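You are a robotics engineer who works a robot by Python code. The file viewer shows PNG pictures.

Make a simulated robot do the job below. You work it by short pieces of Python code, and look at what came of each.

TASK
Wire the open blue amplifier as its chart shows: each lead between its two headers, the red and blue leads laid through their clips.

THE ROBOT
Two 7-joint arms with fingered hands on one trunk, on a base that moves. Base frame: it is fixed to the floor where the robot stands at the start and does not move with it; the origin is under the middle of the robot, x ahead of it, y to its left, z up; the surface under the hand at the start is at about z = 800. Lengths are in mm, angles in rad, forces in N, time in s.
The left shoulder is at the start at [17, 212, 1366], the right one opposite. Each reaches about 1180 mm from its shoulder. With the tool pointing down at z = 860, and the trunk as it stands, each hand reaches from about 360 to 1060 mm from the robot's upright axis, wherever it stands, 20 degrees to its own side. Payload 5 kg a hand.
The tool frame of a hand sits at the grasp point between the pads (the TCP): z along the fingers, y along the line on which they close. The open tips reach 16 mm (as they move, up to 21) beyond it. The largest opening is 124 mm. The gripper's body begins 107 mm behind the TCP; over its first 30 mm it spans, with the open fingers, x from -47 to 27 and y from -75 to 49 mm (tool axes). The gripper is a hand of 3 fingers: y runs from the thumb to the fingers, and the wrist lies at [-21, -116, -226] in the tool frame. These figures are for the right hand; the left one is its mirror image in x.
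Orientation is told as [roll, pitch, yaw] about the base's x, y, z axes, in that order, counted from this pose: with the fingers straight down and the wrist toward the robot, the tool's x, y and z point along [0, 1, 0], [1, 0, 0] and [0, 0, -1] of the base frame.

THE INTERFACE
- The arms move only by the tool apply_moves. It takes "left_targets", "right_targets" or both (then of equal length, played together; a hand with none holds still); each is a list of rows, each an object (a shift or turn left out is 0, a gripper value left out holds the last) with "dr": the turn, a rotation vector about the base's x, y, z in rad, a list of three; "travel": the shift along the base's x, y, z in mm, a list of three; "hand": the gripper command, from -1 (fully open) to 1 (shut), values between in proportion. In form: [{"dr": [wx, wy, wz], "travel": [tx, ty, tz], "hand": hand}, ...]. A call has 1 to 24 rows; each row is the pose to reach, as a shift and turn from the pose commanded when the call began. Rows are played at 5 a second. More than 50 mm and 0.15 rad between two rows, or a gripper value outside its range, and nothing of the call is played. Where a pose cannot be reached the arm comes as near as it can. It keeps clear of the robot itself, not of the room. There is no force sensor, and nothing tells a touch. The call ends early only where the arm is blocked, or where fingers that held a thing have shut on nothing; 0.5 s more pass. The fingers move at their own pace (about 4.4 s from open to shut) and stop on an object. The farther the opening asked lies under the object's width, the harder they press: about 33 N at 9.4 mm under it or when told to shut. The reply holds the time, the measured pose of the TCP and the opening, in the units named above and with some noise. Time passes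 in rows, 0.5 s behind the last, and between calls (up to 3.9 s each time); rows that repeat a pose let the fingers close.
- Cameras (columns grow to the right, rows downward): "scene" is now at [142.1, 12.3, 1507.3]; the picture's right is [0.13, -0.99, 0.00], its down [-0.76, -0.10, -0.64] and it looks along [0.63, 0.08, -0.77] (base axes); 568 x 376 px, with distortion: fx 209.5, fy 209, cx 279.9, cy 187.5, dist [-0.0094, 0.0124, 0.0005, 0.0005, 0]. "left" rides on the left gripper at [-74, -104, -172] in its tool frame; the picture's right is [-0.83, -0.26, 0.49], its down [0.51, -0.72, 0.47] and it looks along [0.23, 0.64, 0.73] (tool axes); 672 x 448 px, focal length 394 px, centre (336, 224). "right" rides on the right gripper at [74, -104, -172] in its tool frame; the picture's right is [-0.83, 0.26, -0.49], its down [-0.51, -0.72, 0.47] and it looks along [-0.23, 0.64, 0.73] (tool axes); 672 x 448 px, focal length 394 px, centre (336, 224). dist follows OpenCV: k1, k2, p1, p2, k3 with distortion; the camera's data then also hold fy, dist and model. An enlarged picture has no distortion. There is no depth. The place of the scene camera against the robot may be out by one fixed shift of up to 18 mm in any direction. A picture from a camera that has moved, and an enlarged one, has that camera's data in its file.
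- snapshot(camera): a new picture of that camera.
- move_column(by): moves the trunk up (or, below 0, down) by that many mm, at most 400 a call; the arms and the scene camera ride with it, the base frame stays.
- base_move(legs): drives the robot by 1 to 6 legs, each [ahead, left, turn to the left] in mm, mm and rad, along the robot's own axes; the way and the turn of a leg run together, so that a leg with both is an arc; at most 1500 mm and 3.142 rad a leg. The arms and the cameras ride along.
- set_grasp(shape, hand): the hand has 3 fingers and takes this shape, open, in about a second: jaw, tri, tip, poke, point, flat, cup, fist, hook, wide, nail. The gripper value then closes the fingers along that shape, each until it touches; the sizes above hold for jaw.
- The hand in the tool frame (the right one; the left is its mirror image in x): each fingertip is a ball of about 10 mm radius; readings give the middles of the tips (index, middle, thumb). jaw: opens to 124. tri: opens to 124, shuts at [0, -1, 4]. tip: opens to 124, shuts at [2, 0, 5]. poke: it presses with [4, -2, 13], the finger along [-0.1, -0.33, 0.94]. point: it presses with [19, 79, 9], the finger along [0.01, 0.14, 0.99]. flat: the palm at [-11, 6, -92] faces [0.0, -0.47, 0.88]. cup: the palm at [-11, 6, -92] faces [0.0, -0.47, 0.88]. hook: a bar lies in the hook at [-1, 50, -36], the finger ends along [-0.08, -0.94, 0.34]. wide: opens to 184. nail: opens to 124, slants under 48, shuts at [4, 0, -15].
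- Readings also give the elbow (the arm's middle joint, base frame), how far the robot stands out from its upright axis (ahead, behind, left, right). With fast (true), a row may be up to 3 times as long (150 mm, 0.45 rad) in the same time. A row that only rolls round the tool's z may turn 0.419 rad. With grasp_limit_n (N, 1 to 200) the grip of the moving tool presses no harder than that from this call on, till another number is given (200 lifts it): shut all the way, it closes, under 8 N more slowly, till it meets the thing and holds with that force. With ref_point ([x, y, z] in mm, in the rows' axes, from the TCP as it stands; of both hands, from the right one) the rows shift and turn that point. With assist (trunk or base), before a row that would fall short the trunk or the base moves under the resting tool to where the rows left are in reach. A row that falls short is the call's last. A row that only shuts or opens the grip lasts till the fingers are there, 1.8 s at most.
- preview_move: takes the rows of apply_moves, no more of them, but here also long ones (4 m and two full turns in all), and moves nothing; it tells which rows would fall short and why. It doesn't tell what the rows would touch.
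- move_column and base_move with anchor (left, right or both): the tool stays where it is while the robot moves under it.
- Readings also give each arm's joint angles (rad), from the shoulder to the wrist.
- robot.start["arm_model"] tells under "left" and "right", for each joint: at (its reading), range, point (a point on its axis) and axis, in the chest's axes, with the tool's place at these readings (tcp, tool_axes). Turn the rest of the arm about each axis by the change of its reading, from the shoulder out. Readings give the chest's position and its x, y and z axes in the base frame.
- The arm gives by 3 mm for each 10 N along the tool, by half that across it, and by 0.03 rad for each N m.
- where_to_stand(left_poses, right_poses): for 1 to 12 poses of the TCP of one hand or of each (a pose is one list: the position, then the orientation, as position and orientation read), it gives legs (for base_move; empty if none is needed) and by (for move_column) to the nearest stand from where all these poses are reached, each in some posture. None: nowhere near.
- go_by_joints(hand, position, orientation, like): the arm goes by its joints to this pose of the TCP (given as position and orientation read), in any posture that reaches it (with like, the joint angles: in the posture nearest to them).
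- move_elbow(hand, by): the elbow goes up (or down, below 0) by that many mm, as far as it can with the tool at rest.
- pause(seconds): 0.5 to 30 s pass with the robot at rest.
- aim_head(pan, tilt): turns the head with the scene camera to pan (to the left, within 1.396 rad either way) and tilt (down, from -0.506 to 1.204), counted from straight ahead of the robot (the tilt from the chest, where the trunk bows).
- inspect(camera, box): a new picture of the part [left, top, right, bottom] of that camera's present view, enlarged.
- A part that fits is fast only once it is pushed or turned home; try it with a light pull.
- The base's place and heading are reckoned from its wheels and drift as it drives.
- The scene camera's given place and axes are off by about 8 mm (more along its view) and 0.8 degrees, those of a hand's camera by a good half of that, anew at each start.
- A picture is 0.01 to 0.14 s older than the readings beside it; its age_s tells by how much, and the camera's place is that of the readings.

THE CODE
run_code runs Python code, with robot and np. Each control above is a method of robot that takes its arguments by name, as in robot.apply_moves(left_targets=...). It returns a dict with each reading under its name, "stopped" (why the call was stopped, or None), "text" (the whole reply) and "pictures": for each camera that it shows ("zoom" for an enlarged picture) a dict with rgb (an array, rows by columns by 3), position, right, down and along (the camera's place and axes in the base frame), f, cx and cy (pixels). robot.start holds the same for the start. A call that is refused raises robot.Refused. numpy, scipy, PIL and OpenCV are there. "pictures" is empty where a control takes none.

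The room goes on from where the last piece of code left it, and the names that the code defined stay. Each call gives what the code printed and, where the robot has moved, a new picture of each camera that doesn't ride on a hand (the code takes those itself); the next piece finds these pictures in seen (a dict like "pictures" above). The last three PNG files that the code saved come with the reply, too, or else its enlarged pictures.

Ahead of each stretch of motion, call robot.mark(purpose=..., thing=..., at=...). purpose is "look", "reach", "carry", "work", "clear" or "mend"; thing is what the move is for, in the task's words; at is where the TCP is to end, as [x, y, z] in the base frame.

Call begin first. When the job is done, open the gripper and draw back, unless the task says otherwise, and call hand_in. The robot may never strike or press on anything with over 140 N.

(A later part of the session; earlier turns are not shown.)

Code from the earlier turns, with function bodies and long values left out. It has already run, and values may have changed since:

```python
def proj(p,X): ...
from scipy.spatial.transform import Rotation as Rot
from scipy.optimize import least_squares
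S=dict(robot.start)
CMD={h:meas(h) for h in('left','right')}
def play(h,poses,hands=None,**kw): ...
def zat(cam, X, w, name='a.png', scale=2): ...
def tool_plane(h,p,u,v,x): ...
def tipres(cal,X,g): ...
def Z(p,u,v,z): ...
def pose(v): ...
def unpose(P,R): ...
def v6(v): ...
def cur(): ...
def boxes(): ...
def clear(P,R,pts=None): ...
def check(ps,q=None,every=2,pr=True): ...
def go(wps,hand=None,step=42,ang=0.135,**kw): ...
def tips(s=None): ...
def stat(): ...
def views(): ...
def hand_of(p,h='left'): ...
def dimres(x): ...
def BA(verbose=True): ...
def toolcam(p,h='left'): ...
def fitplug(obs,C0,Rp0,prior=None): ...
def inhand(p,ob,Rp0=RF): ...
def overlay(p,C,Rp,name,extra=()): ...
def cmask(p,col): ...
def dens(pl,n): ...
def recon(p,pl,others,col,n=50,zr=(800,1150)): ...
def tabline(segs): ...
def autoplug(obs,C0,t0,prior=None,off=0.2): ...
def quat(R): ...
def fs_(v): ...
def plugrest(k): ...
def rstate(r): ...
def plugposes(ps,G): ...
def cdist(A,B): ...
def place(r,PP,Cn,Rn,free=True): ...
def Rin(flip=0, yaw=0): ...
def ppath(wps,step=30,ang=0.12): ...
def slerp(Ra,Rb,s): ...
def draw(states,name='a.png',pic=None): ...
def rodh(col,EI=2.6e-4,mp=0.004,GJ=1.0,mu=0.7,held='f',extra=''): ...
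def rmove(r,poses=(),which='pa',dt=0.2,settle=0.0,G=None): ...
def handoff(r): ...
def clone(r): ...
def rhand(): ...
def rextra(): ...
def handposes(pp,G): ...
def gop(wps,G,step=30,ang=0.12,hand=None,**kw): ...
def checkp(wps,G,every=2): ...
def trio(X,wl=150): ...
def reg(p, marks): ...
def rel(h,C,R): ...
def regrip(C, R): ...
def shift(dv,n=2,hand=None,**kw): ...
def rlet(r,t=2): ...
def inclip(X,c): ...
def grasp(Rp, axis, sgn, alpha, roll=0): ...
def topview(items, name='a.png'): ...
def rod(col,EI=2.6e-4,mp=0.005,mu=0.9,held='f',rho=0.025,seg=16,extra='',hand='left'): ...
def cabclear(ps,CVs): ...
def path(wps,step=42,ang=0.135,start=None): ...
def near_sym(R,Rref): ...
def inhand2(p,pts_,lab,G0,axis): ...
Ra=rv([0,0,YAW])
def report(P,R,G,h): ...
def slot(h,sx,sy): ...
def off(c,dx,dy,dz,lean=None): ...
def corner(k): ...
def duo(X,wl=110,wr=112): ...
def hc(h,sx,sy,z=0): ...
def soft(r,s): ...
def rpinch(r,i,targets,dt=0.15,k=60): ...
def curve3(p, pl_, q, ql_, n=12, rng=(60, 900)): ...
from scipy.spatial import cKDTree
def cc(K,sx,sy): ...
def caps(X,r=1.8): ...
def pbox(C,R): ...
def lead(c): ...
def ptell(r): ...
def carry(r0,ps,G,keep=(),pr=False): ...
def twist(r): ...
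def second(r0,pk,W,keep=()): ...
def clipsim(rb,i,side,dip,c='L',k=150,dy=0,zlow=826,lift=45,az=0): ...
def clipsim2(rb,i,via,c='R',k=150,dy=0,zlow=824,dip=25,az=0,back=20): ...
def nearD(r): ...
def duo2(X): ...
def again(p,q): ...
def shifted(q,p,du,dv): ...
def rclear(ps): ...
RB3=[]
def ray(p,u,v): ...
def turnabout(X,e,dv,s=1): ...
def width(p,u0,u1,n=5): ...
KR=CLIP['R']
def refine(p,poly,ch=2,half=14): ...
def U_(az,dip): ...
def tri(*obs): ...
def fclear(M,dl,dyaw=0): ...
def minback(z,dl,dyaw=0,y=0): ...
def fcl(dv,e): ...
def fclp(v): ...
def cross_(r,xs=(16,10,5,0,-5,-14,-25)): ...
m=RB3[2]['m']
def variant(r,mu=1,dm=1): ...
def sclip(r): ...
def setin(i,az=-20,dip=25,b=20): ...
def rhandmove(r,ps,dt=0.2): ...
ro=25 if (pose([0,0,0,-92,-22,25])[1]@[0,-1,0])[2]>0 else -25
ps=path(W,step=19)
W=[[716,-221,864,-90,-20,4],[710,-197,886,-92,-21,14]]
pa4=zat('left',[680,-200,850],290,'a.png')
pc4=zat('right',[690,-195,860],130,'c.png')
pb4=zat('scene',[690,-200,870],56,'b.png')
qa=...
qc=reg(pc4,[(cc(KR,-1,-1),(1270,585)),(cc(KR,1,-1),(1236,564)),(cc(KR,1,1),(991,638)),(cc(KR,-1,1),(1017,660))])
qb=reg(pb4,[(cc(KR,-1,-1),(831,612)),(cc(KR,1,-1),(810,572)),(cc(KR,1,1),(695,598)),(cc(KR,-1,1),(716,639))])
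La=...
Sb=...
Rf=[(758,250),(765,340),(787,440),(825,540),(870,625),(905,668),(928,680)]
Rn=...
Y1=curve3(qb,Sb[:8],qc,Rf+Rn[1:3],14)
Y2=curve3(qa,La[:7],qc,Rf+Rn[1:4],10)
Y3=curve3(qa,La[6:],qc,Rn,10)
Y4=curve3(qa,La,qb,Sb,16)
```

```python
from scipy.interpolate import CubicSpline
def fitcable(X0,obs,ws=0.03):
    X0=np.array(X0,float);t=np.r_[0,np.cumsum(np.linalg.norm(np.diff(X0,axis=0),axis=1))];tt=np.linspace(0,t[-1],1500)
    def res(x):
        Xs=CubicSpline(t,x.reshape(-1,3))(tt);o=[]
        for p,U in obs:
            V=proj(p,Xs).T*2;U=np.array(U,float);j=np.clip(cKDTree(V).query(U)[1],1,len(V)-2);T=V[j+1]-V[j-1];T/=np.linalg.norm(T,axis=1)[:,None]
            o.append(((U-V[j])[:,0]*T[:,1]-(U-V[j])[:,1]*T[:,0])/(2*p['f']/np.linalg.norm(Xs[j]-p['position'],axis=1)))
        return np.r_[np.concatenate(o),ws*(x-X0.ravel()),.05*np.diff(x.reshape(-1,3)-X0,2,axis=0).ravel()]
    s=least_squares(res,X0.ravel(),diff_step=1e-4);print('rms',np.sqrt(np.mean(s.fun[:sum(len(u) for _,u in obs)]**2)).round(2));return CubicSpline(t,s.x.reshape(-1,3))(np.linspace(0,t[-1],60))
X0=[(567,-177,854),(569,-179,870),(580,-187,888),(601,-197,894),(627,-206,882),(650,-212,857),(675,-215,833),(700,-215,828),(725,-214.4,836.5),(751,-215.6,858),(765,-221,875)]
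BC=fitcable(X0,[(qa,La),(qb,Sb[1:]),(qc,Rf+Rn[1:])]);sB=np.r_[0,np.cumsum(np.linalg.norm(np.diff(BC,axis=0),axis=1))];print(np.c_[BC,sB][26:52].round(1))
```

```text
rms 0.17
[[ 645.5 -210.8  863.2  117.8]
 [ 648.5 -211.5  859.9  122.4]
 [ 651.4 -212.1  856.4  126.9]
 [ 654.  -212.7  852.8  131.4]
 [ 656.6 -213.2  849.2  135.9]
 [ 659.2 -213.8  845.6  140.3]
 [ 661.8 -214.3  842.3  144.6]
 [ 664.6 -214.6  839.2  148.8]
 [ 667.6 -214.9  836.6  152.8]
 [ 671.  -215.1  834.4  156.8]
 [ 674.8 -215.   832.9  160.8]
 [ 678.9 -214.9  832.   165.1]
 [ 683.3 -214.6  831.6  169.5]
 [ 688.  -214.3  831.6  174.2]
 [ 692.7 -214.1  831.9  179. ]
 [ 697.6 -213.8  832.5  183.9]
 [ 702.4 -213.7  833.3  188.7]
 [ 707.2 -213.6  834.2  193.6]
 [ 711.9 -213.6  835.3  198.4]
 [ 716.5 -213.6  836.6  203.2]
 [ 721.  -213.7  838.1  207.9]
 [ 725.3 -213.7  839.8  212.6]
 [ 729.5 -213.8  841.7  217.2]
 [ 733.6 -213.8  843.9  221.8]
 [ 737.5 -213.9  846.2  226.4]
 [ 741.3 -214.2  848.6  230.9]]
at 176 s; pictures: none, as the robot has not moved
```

```python
W=[[706,-212.5,858,-78,-17,3],[705,-213.3,830.5,-73,-16,0]]
ps=path(W,step=16);check(ps,every=2)
robot.mark(purpose='mend',thing='blue lead',at=[704,-214,838])
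go(W,hand=0.72,step=16);print(tips().round(1))
T=tips();M=(T[0]+T[2])/2
pa4=zat('left',M+[-15,0,0],200,'a.png');pb4=zat('scene',M,40,'b.png');pc4=zat('right',M+[0,0,5],100,'c.png')
```

```text
1 [ 707 -209  873  -83  -18    7] [ 1.41 -0.04 -1.66  1.03  1.85 -0.97 -0.47] [ 571  259 1205] err 0.0 [(-1, 'trafo', 5), (50, 'floor', 0)]
3 [ 705 -213  845  -75  -16    1] [ 1.38  0.04 -1.69  1.16  1.74 -0.75 -0.29] [ 568  295 1188] err 0.0 [(-5, 'trafo', 6), (23, 'floor', 0)]
4 [ 705 -213  830  -73  -16    0] [ 1.36  0.05 -1.71  1.17  1.7  -0.68 -0.24] [ 565  300 1181] err 0.0 [(-3, 'trafo', 6), (9, 'floor', 5)]
t 177.3 None cmd [ 705.  -213.3  830.5  -73.   -16.     0. ] meas [ 704.9  -214.83  832.45  -73.15  -15.87    0.06] w 18.2 tips [[-2.8, 19.7, 5.0], [13.2, -4.5, -56.4], [-0.9, -20.1, 4.4]] q [1.33, 0.052, -1.651, 1.171, 1.644, -0.728, -0.243] elb [559.1, 300.3, 1167.9]
[[ 708.8 -234.2  832.4]
 [ 732.6 -201.8  887.1]
 [ 699.2 -195.6  832.5]]
at 177 s; pictures: scene, a.png, b.png, c.png
```

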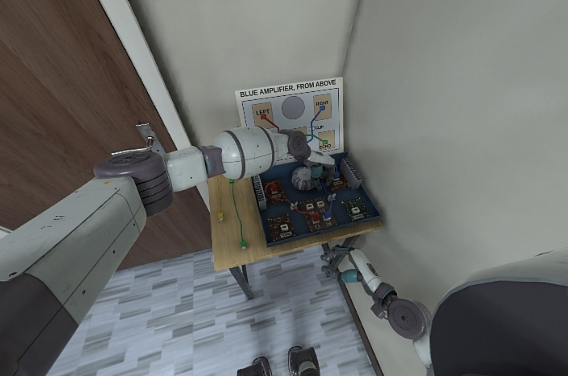

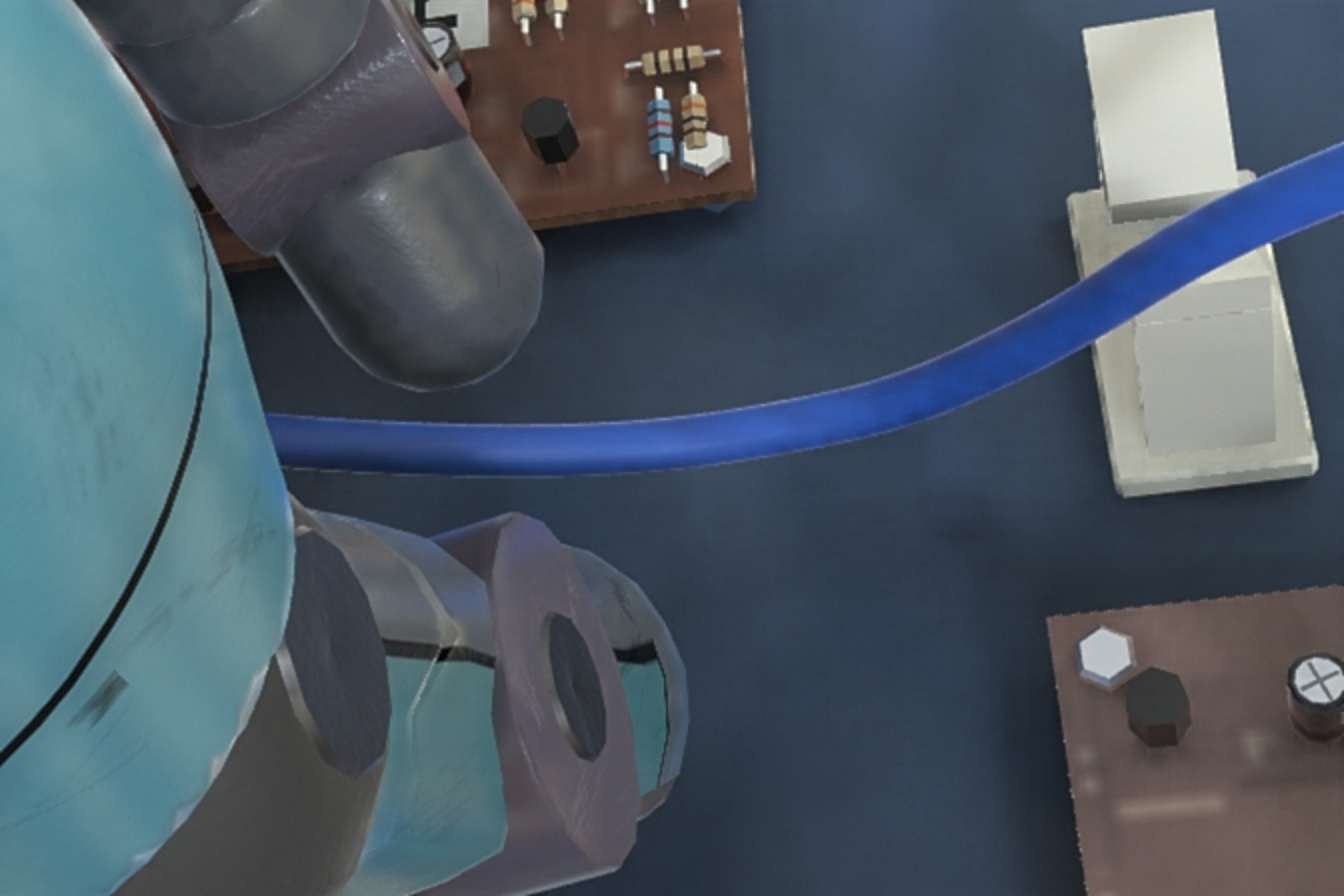

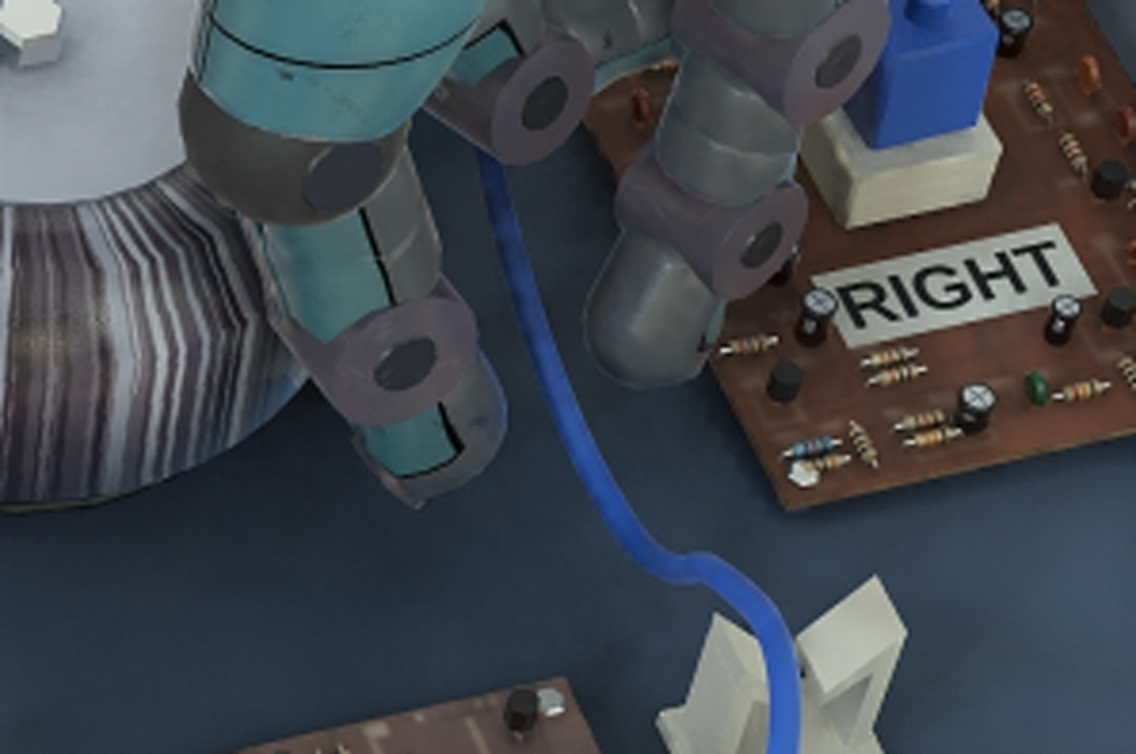

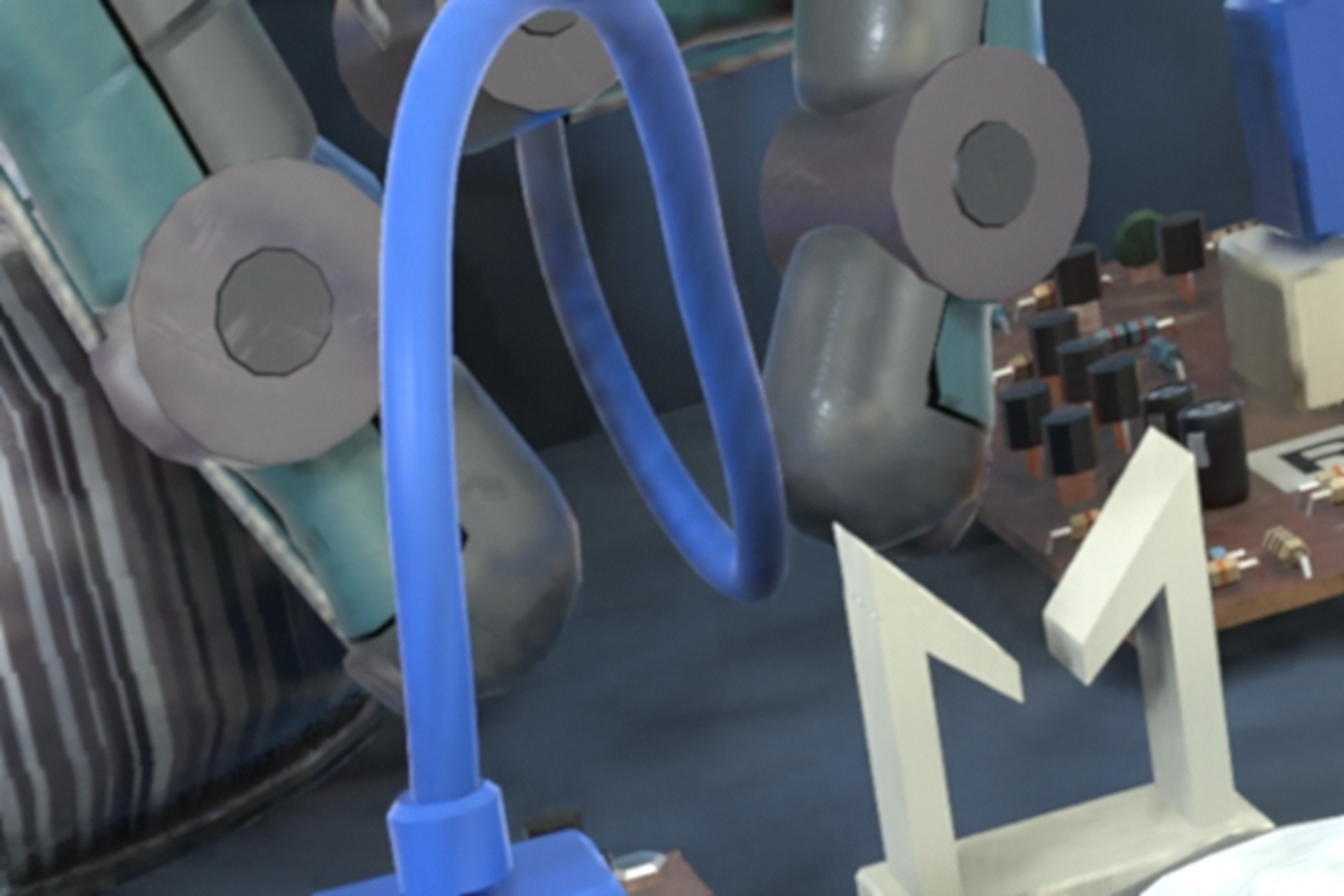

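```python
qc4=reg(pc4,[(cc(KR,-1,-1),(1195,455)),(cc(KR,1,-1),(1151,427)),(cc(KR,1,1),(833,522)),(cc(KR,-1,1),(867,552))])
print((proj(qc4,T[[0,2]]).T*2).round());print(np.c_[BC[36:48].round(1),(proj(qc4,BC[36:48]).T*2).round()])
```

```text
right reg [ 0.14  0.27  0.3  -0.5   0.12  0.24] res [-1.03  0.2   0.37  0.08  0.37 -0.16  0.35 -0.06]
[[897. 421.]
 [462. 578.]]
[[ 674.8 -215.   832.9  753.   576. ]
 [ 678.9 -214.9  832.   742.   576. ]
 [ 683.3 -214.6  831.6  729.   569. ]
 [ 688.  -214.3  831.6  714.   556. ]
 [ 692.7 -214.1  831.9  698.   539. ]
 [ 697.6 -213.8  832.5  683.   520. ]
 [ 702.4 -213.7  833.3  668.   498. ]
 [ 707.2 -213.6  834.2  655.   474. ]
 [ 711.9 -213.6  835.3  642.   449. ]
 [ 716.5 -213.6  836.6  629.   422. ]
 [ 721.  -213.7  838.1  617.   393. ]
 [ 725.3 -213.7  839.8  604.   362. ]]
at 177 s; pictures: none, as the robot has not moved
```

```python
P,R=CMD['left'];play('left',[(P+[0,0.5,1.2],R)],[1]);stat();print(tips().round(1))
pa4=zat('left',M+[-15,0,0],200,'a.png');pb4=zat('scene',M,40,'b.png');pc4=zat('right',M+[0,0,5],100,'c.png')
```

```text
t 178.0 None cmd [ 705.  -212.8  831.7  -73.   -16.     0. ] meas [ 705.2  -212.53  833.35  -73.21  -15.87    0.06] w 2.9 tips [[-2.8, 10.7, 5.5], [13.2, -4.5, -56.4], [0.2, -12.5, 3.6]] q [1.33, 0.054, -1.649, 1.175, 1.646, -0.73, -0.244] elb [560.6, 304.0, 1168.9]
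[[ 706.4 -223.4  832.9]
 [ 732.9 -199.5  888. ]
 [ 702.9 -200.2  833.9]]
at 178 s; pictures: scene, a.png, b.png, c.png
```

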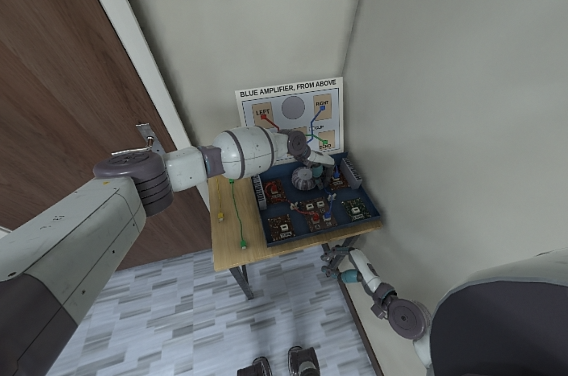

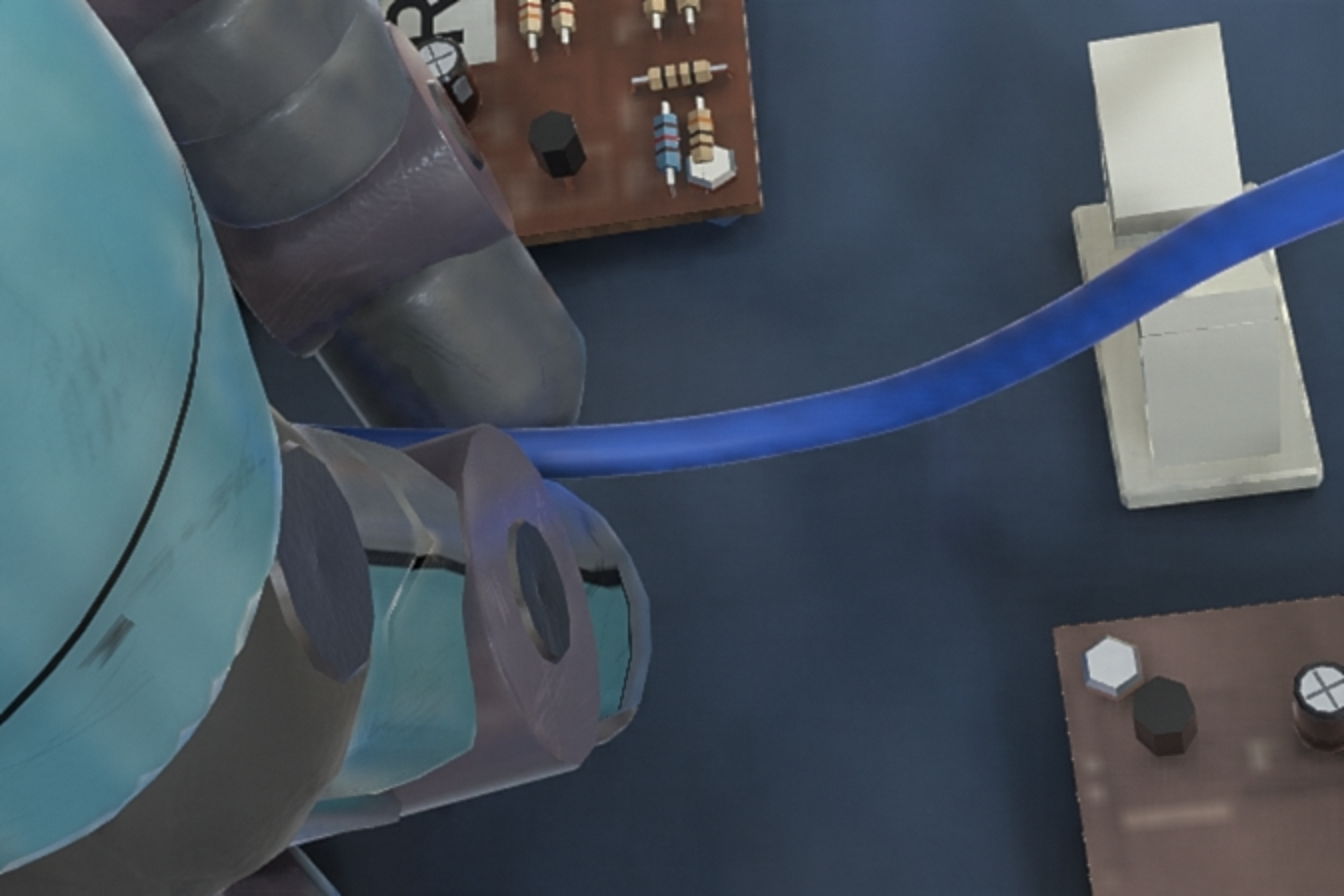

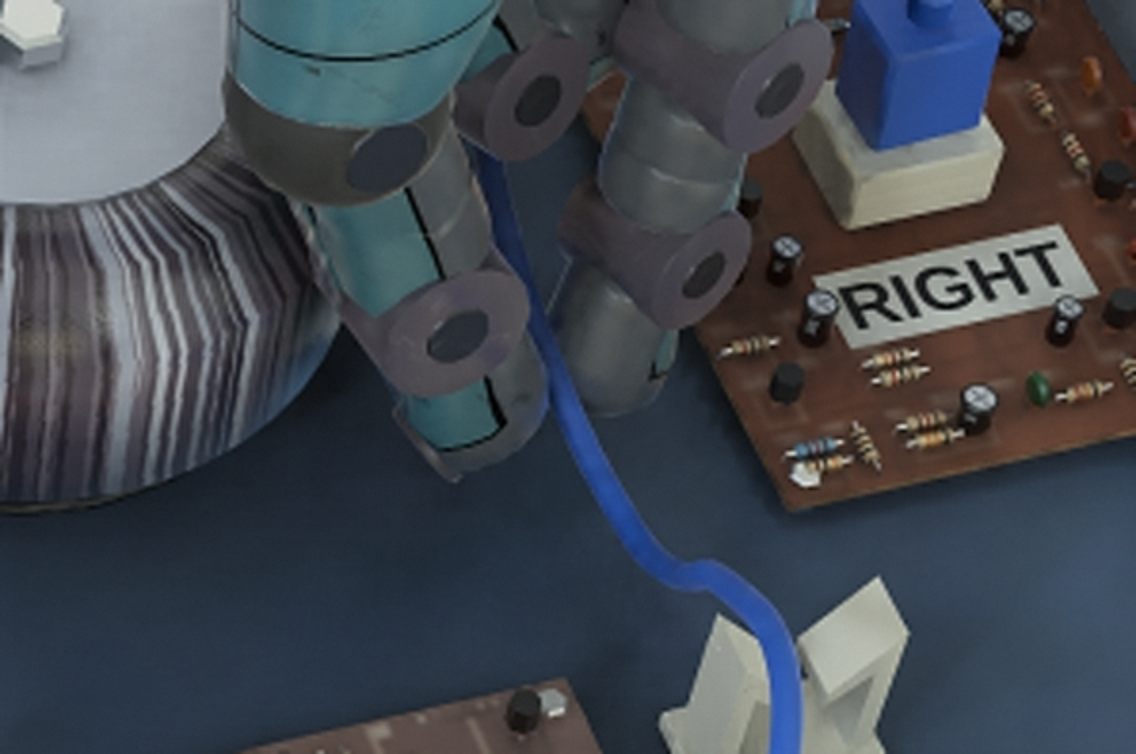

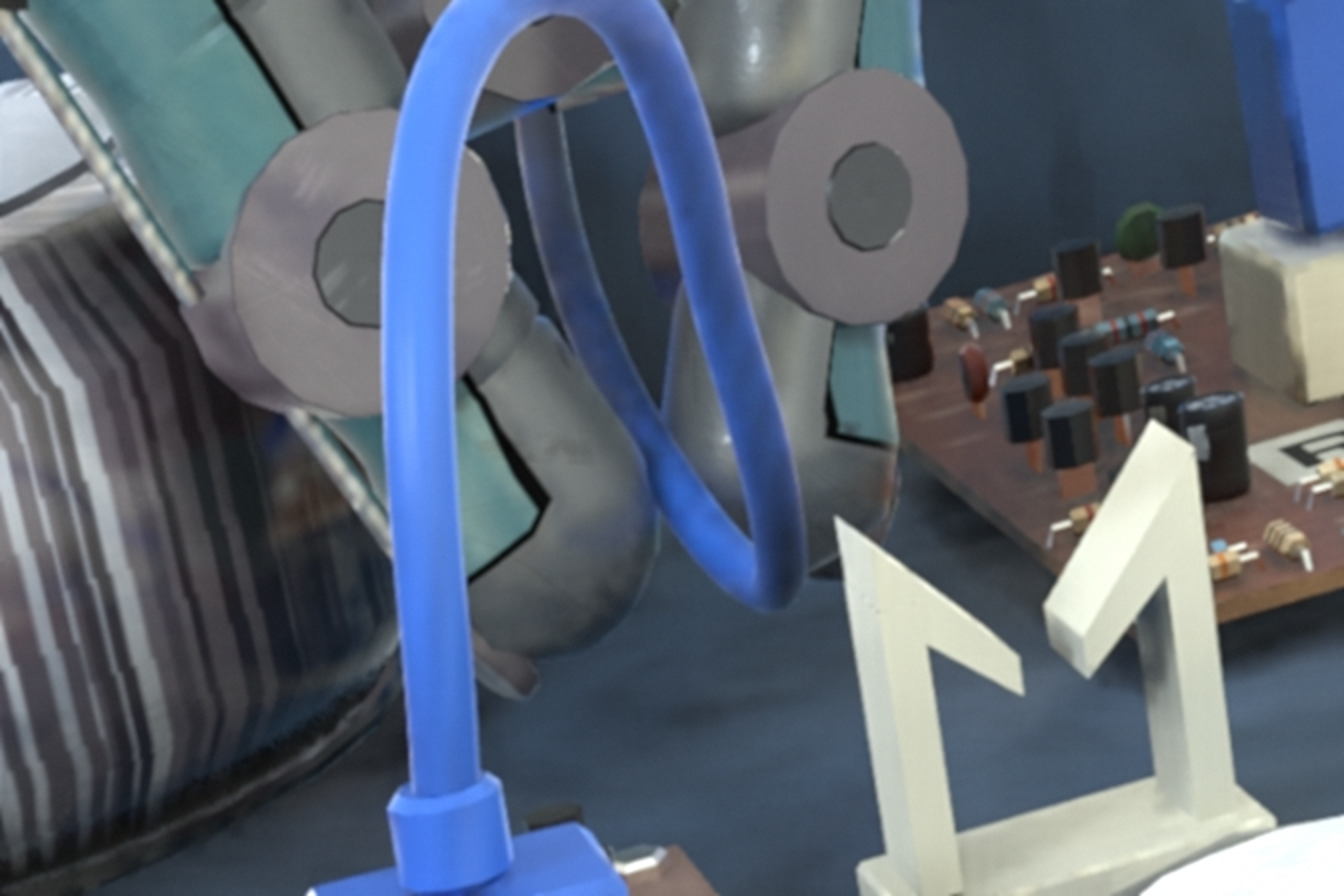

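```python
W=[[703,-215,848,-74,-14,0],[690,-224,861,-78,-9,0],[670,-229.5,854,-82,-4,0]]
robot.mark(purpose='carry',thing='blue lead to the right clip',at=[670,-229,858])
go(W,hand=1,step=13);print(((tips()-KR)@Ra).round(1))
pa5=zat('left',KR+[8,0,4],200,'a.png');pb5=zat('scene',KR+[8,0,8],40,'b.png');pc5=zat('right',KR+[8,0,8],112,'c.png')
```

```text
t 179.7 None cmd [ 670.  -229.5  854.   -82.    -4.     0. ] meas [ 669.49 -230.8   856.79  -81.95   -4.24   -0.23] w 0.0 tips [[-4.0, 6.6, 5.9], [13.7, -3.5, -70.2], [-0.2, -6.9, 4.0]] q [1.421, 0.051, -1.752, 1.354, 1.436, -0.675, -0.127] elb [572.2, 299.3, 1204.4]
[[18.  -8.  14.5]
 [40.   4.9 89.1]
 [20.4  5.8 16.1]]
at 180 s; pictures: scene, a.png, b.png, c.png
```

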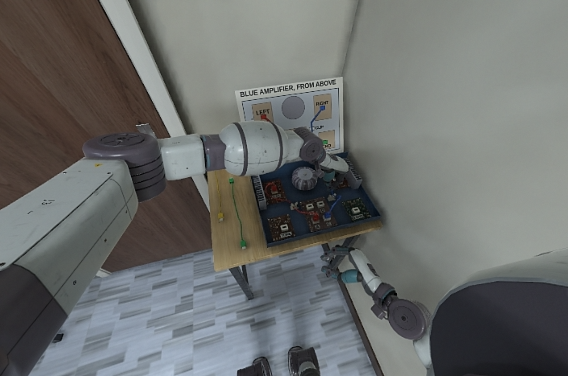

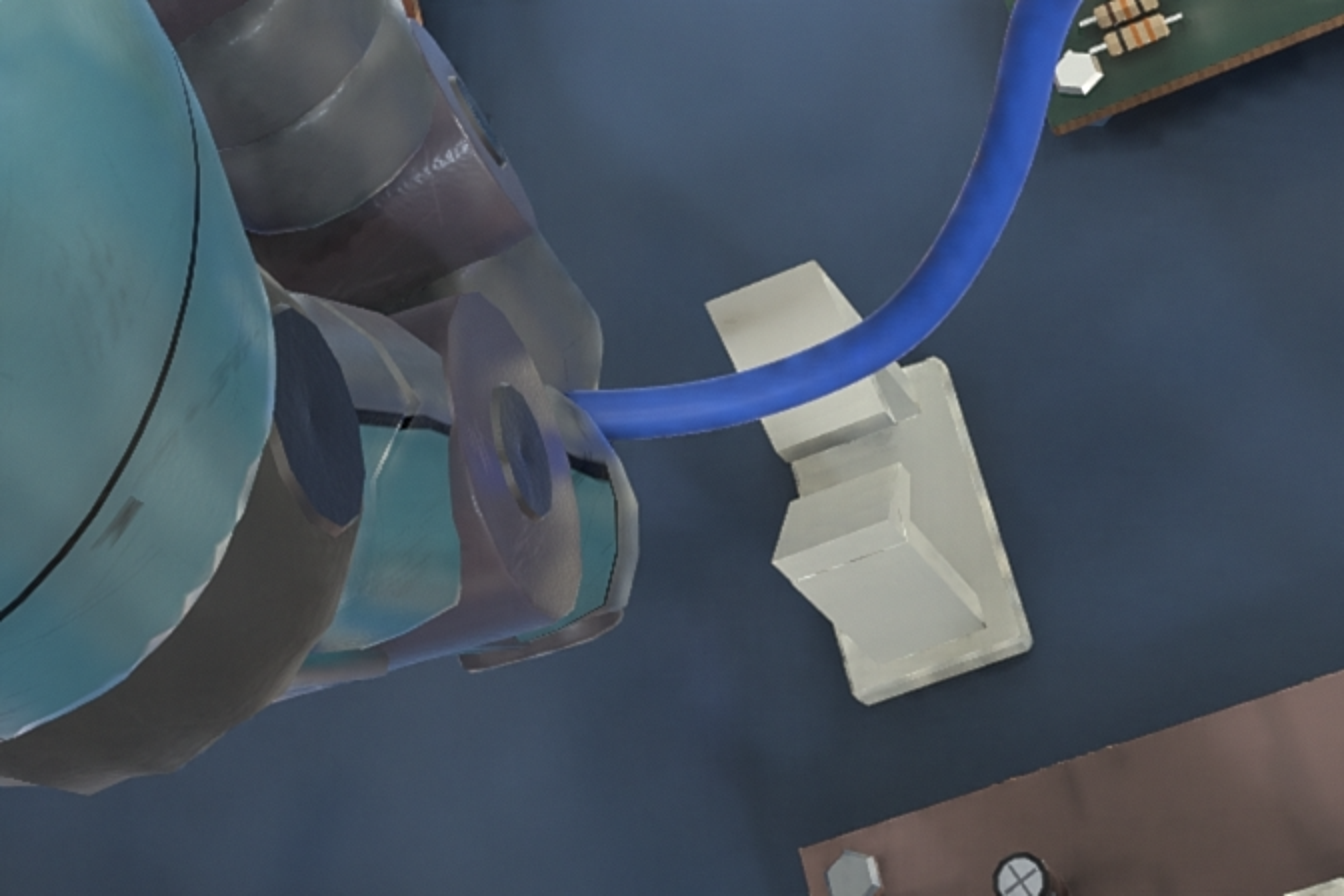

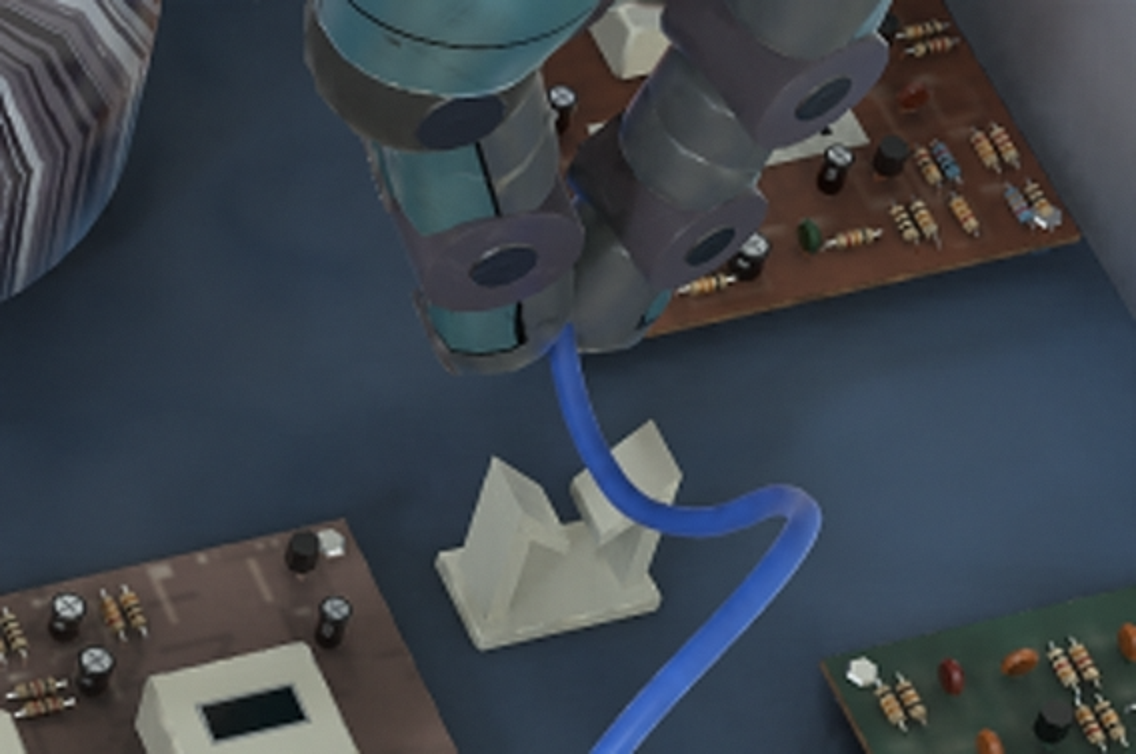

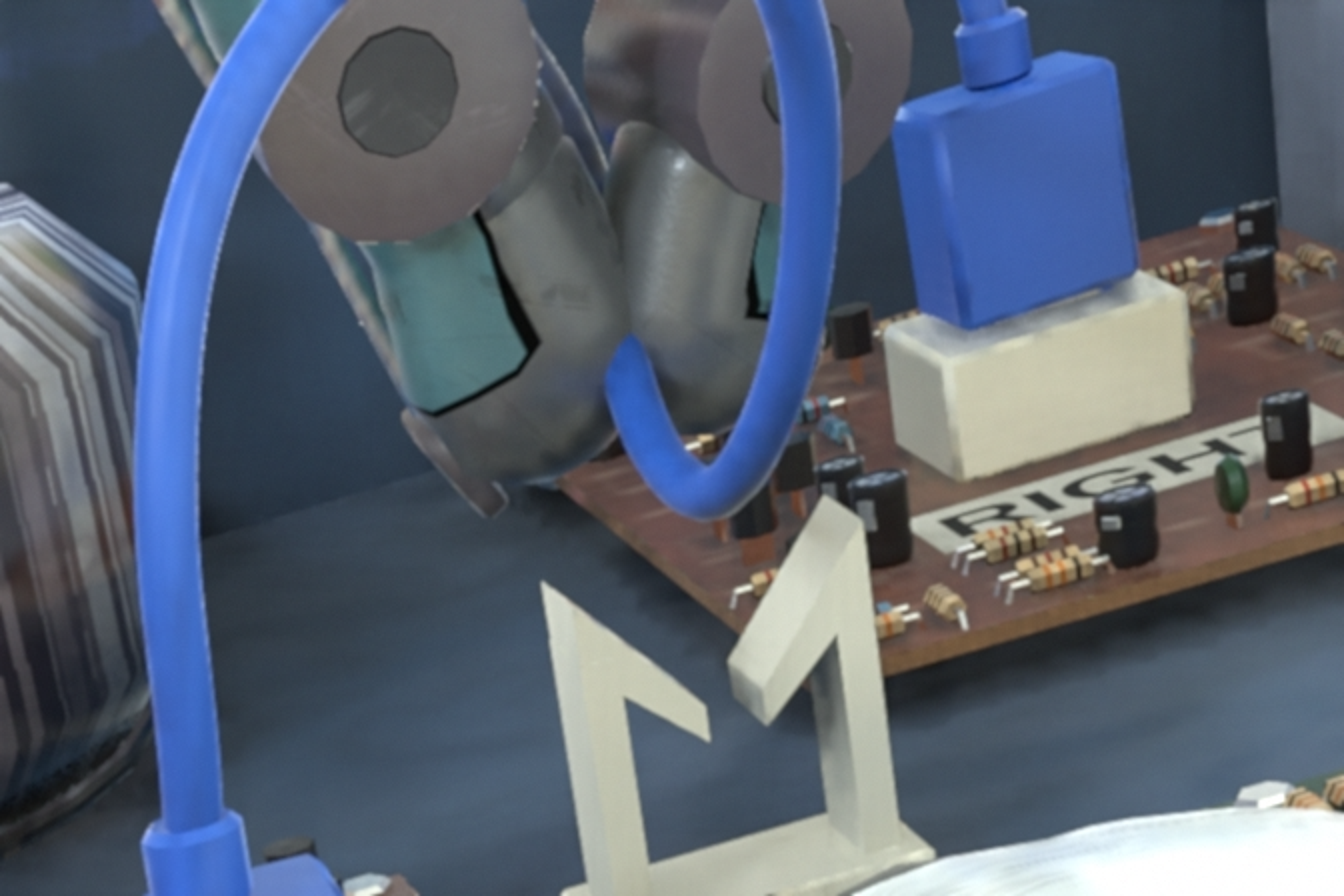

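```python
qa5=reg(pa5,[(cc(KR,1,-1),(705,304)),(cc(KR,1,1),(771,560)),(cc(KR,-1,1),(887,516)),(cc(KR,-1,-1),(816,260))])
qc5=reg(pc5,[(cc(KR,-1,-1),(864,519)),(cc(KR,1,-1),(825,495)),(cc(KR,1,1),(541,581)),(cc(KR,-1,1),(571,608))])
qb5=reg(pb5,[(cc(KR,-1,-1),(682,475)),(cc(KR,1,-1),(652,419)),(cc(KR,1,1),(493,456)),(cc(KR,-1,1),(521,512))])
La=[(600,413),(670,410),(740,398),(800,377),(860,352),(910,318),(955,260),(995,180),(1025,80)]
Rc=[(628,365),(642,425),(668,470),(705,495),(740,475),(772,420),(797,330),(810,200),(805,80)]
Sb=[(563,345),(574,400),(597,458),(630,500),(680,521),(735,514),(775,500)]
Y=fitcable(KR+np.array([(16,-1,13),(5,0,7),(-5,0,5),(-18,-1,9),(-30,-2,22),(-40,-2,42)])@Ra.T,[(qa5,La),(qb5,Sb),(qc5,Rc)]);print(((Y-KR)@Ra)[:36:3].round(1))
```

```text
left reg [-0.97  0.31 -0.04 -0.09 -0.71  0.28] res [ 0.65 -0.94 -0.1  -0.27  0.08  0.98 -0.87  0.25]
right reg [ 0.24  0.3   0.25 -0.5   0.16  0.53] res [-0.75  0.81  0.33  0.21  0.16 -0.47  0.34 -0.49]
scene reg [ 0.18 -0.15  0.01  0.42  0.45 -0.04] res [-0.46  0.24 -0.18  0.37  0.25 -0.4   0.46 -0.27]
rms 0.1
[[ 14.9   0.   13.3]
 [ 12.3   0.7  11.4]
 [  9.    1.2   9.7]
 [  5.2   1.4   8.2]
 [  1.1   1.5   7.1]
 [ -3.    1.3   6.4]
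 [ -6.9   1.    6.3]
 [-10.3   0.6   6.9]
 [-13.4   0.    8.1]
 [-16.2  -0.6   9.7]
 [-18.7  -1.3  11.8]
 [-21.   -1.9  14.3]]
at 180 s; pictures: none, as the robot has not moved
```

```python
robot.mark(purpose='work',thing='blue lead into the right clip',at=[670,-231,828])
P,R=CMD['left'];play('left',[(P+[0.3,dy,dz],R) for dy,dz in((-1.2,-7),(-1.8,-13),(-1.8,-18),(-1.8,-22),(-1.8,-26),(-1.8,-30))],[1]*6);stat();print(((tips()-KR)@Ra).round(1))
pa6=zat('left',KR+[5,0,-12],170,'a.png');pb6=zat('scene',KR+[8,0,-5],40,'b.png');pc6=zat('right',KR+[8,0,2],112,'c.png')
```

```text
t 181.3 None cmd [ 670.3 -231.3  824.   -82.    -4.     0. ] meas [ 670.27 -231.21  824.69  -82.02   -4.41   -0.34] w 0.0 tips [[-4.0, 6.6, 5.9], [12.3, -2.1, -71.1], [-0.2, -6.9, 4.0]] q [1.375, 0.033, -1.756, 1.302, 1.433, -0.658, -0.169] elb [566.3, 292.0, 1184.4]
[[ 18.8  -8.5 -17.5]
 [ 39.8   3.1  57.9]
 [ 21.2   5.4 -16. ]]
at 181 s; pictures: scene, a.png, b.png, c.png
```

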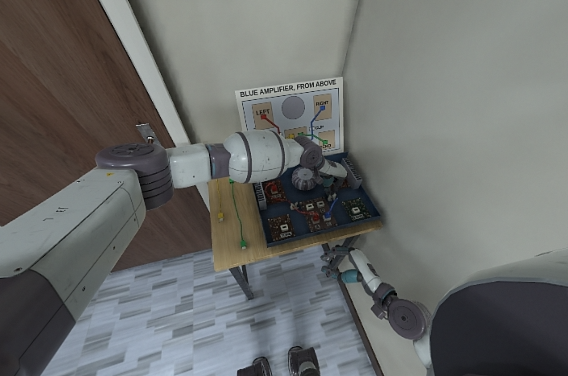

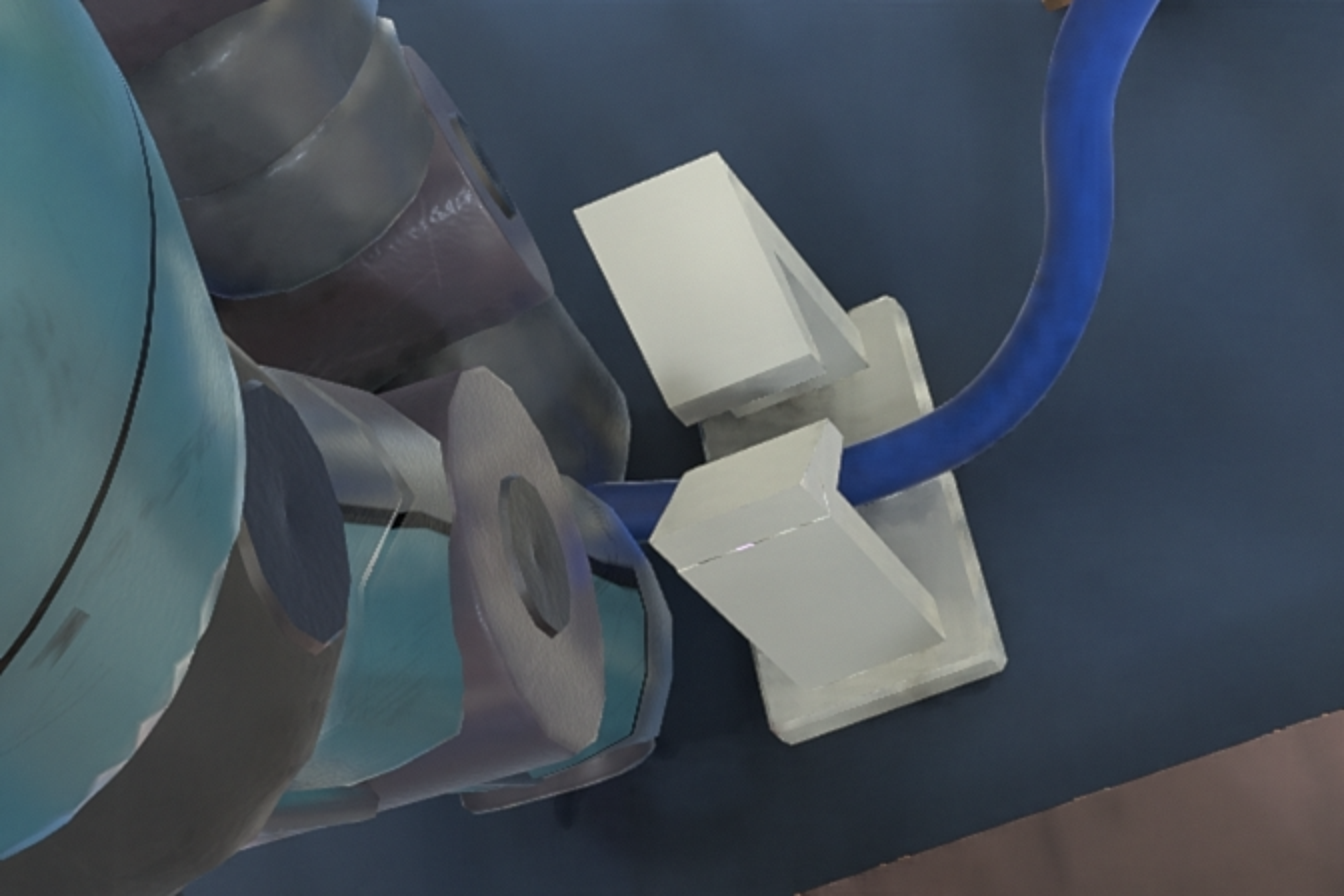

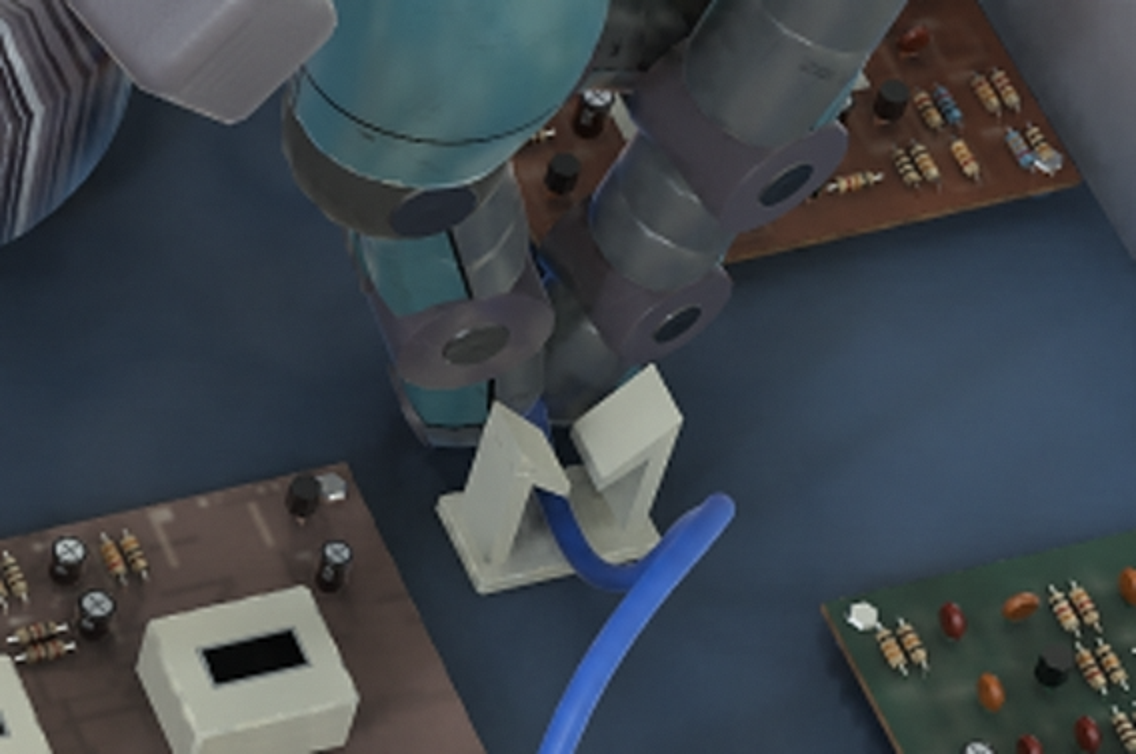

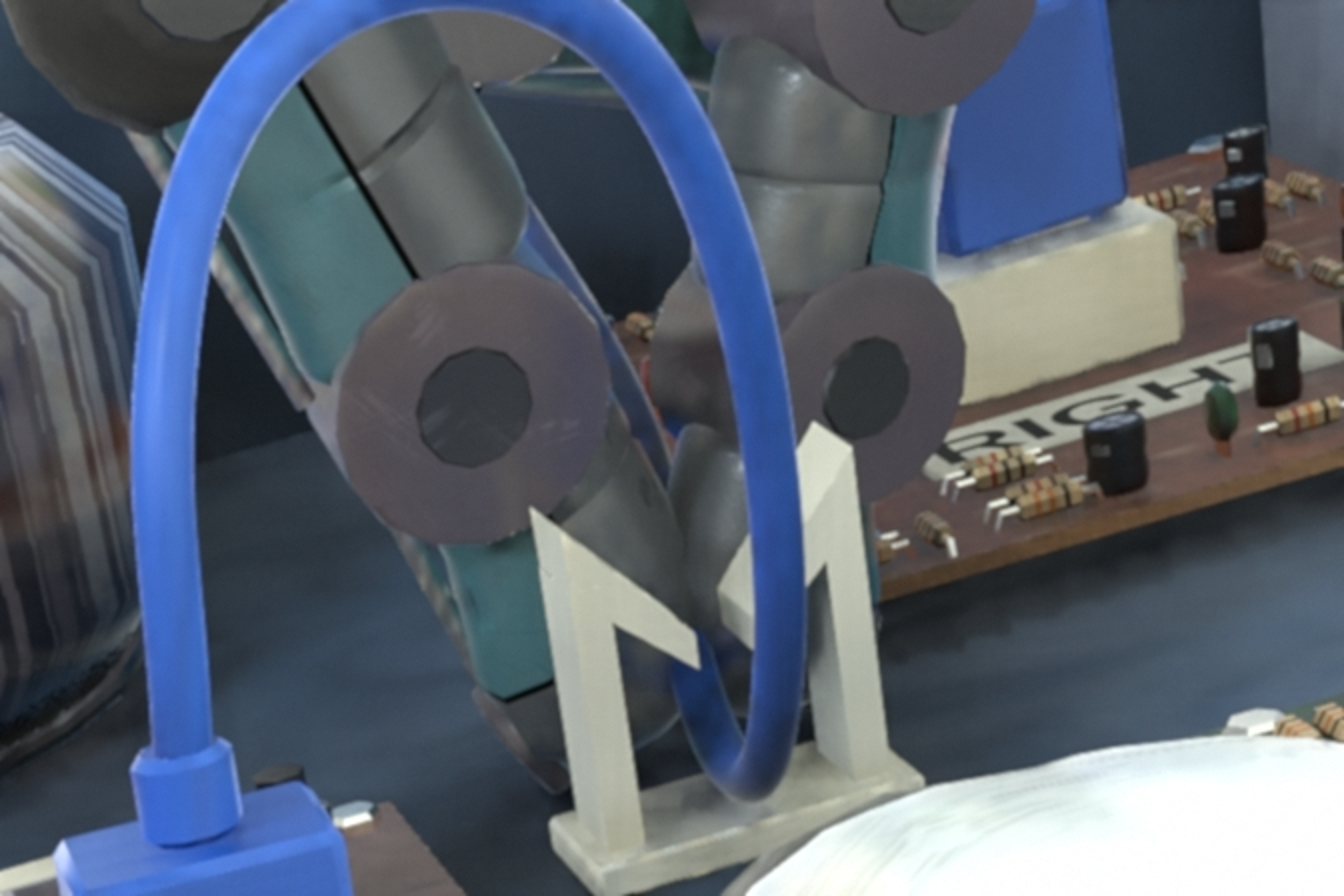

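```python
def jq(r):
    m=r['m'];return [m.jnt_qposadr[j] for j in range(m.njnt) if m.jnt_type[j]==1]
def q2R(q): return Rot.from_quat(np.array(q)[...,[1,2,3,0]])
def setrest(r,al=0,ky=None,tw=True):
    m,D=r['m'],r['d'];A=np.array(jq(r))[:,None]+np.arange(4);q=q2R(D.qpos[A]);s=q2R(m.qpos_spring[A]);e=(s.inv()*q).as_rotvec()
    if not tw: e[:,AX]=0
    n=np.linalg.norm(e,axis=1,keepdims=True)+1e-9
    f=al*(1 if ky is None else np.maximum(0,1-ky*15.7/n));m.qpos_spring[A]=(s*Rot.from_rotvec(e*f)).as_quat()[:,[3,0,1,2]]
AX=int(np.abs(m.body('s5').pos).argmax());print(AX,np.abs(m.qpos_spring[np.array(jq(RB3[2]))[:,None]+np.arange(1,4)]).max())
def hold(r,i,pts,az,dip,k=400): rpinch(r,i,[(KR+Ra@np.array(p,float),U_(az,dip)) for p in pts],k=k)
def grab(r,i,p,az,dip,k=400):
    X=rstate(r)[0];u0=X[i+1]-X[i-1];u0/=np.linalg.norm(u0);P1=KR+Ra@np.array(p,float)
    rpinch(r,i,[(X[i]+(P1-X[i])*s+[0,0,15*np.sin(np.pi*s)],(u0*(1-s)+U_(az,dip)*s)/np.linalg.norm(u0*(1-s)+U_(az,dip)*s)) for s in np.linspace(.1,1,10)],k=k)
def history(**kw):
    r=variant(RB3[2]);grab(r,10,[22,2.5,17],-28,10);setrest(r,**kw)
    hold(r,10,[[20,-1.5,z] for z in(10,2,-6,-14,-21,-21,-21)],-8,7);setrest(r,**kw)
    hold(r,10,[[20,0,-8],[20,0,8],[10,0,20],[-5,0,20],[-19.5,3,13],[-19.5,3,13]],-34,0);setrest(r,**kw)
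    hold(r,10,[[-22,0,z] for z in(6,0,-8,-15,-21,-21,-21)],-12,-3);setrest(r,**kw);setrest(r,**kw)
    hold(r,10,[[-22,0,z] for z in(-10,0,10,20)]+[[0,5,25],[25,15,20]],-12,-3);rlet(r,3);return r
PL=[]
for kw in [dict(al=a) for a in(.05,.1,.15,.22)]+[dict(al=1,ky=1/R_) for R_ in(25,35,50,70)]+[dict(al=1,ky=1/R_,tw=False) for R_ in(25,35,50,70)]:
    r=history(**kw);X=dens(rstate(r)[0],400);e=cKDTree(X).query(BC)[0];PL.append((r,kw));print(kw,e.mean().round(1),e.max().round(1),X[[120,175,230]].round().tolist())
```

```text
0 0.0
{'al': 0.05} 8.1 14.7 [[643.0, -220.0, 863.0], [688.0, -213.0, 833.0], [739.0, -203.0, 839.0]]
{'al': 0.1} 9.1 15.2 [[639.0, -219.0, 856.0], [684.0, -214.0, 828.0], [735.0, -204.0, 835.0]]
{'al': 0.15} 10.8 17.9 [[634.0, -217.0, 852.0], [679.0, -213.0, 825.0], [731.0, -205.0, 832.0]]
{'al': 0.22} 15.7 31.4 [[624.0, -219.0, 841.0], [669.0, -217.0, 816.0], [721.0, -210.0, 825.0]]
{'al': 1, 'ky': 0.04} 19.2 38.9 [[657.0, -198.0, 882.0], [704.0, -196.0, 856.0], [757.0, -198.0, 859.0]]
{'al': 1, 'ky': 0.02857142857142857} 11.7 23.6 [[650.0, -204.0, 867.0], [699.0, -197.0, 844.0], [750.0, -197.0, 855.0]]
{'al': 1, 'ky': 0.02} 8.3 12.1 [[641.0, -208.0, 852.0], [687.0, -208.0, 827.0], [739.0, -210.0, 837.0]]
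{'al': 1, 'ky': 0.014285714285714285} 12.8 23.0 [[631.0, -213.0, 846.0], [674.0, -217.0, 819.0], [727.0, -218.0, 828.0]]
{'al': 1, 'ky': 0.04, 'tw': False} 19.3 39.2 [[657.0, -198.0, 883.0], [704.0, -196.0, 857.0], [757.0, -198.0, 859.0]]
{'al': 1, 'ky': 0.02857142857142857, 'tw': False} 12.3 25.0 [[650.0, -205.0, 869.0], [698.0, -197.0, 847.0], [749.0, -197.0, 859.0]]
{'al': 1, 'ky': 0.02, 'tw': False} 7.8 10.8 [[643.0, -207.0, 853.0], [690.0, -207.0, 829.0], [742.0, -210.0, 839.0]]
{'al': 1, 'ky': 0.014285714285714285, 'tw': False} 30.5 58.6 [[659.0, -221.0, 826.0], [652.0, -211.0, 860.0], [697.0, -212.0, 889.0]]
at 181 s; pictures: none, as the robot has not moved
```

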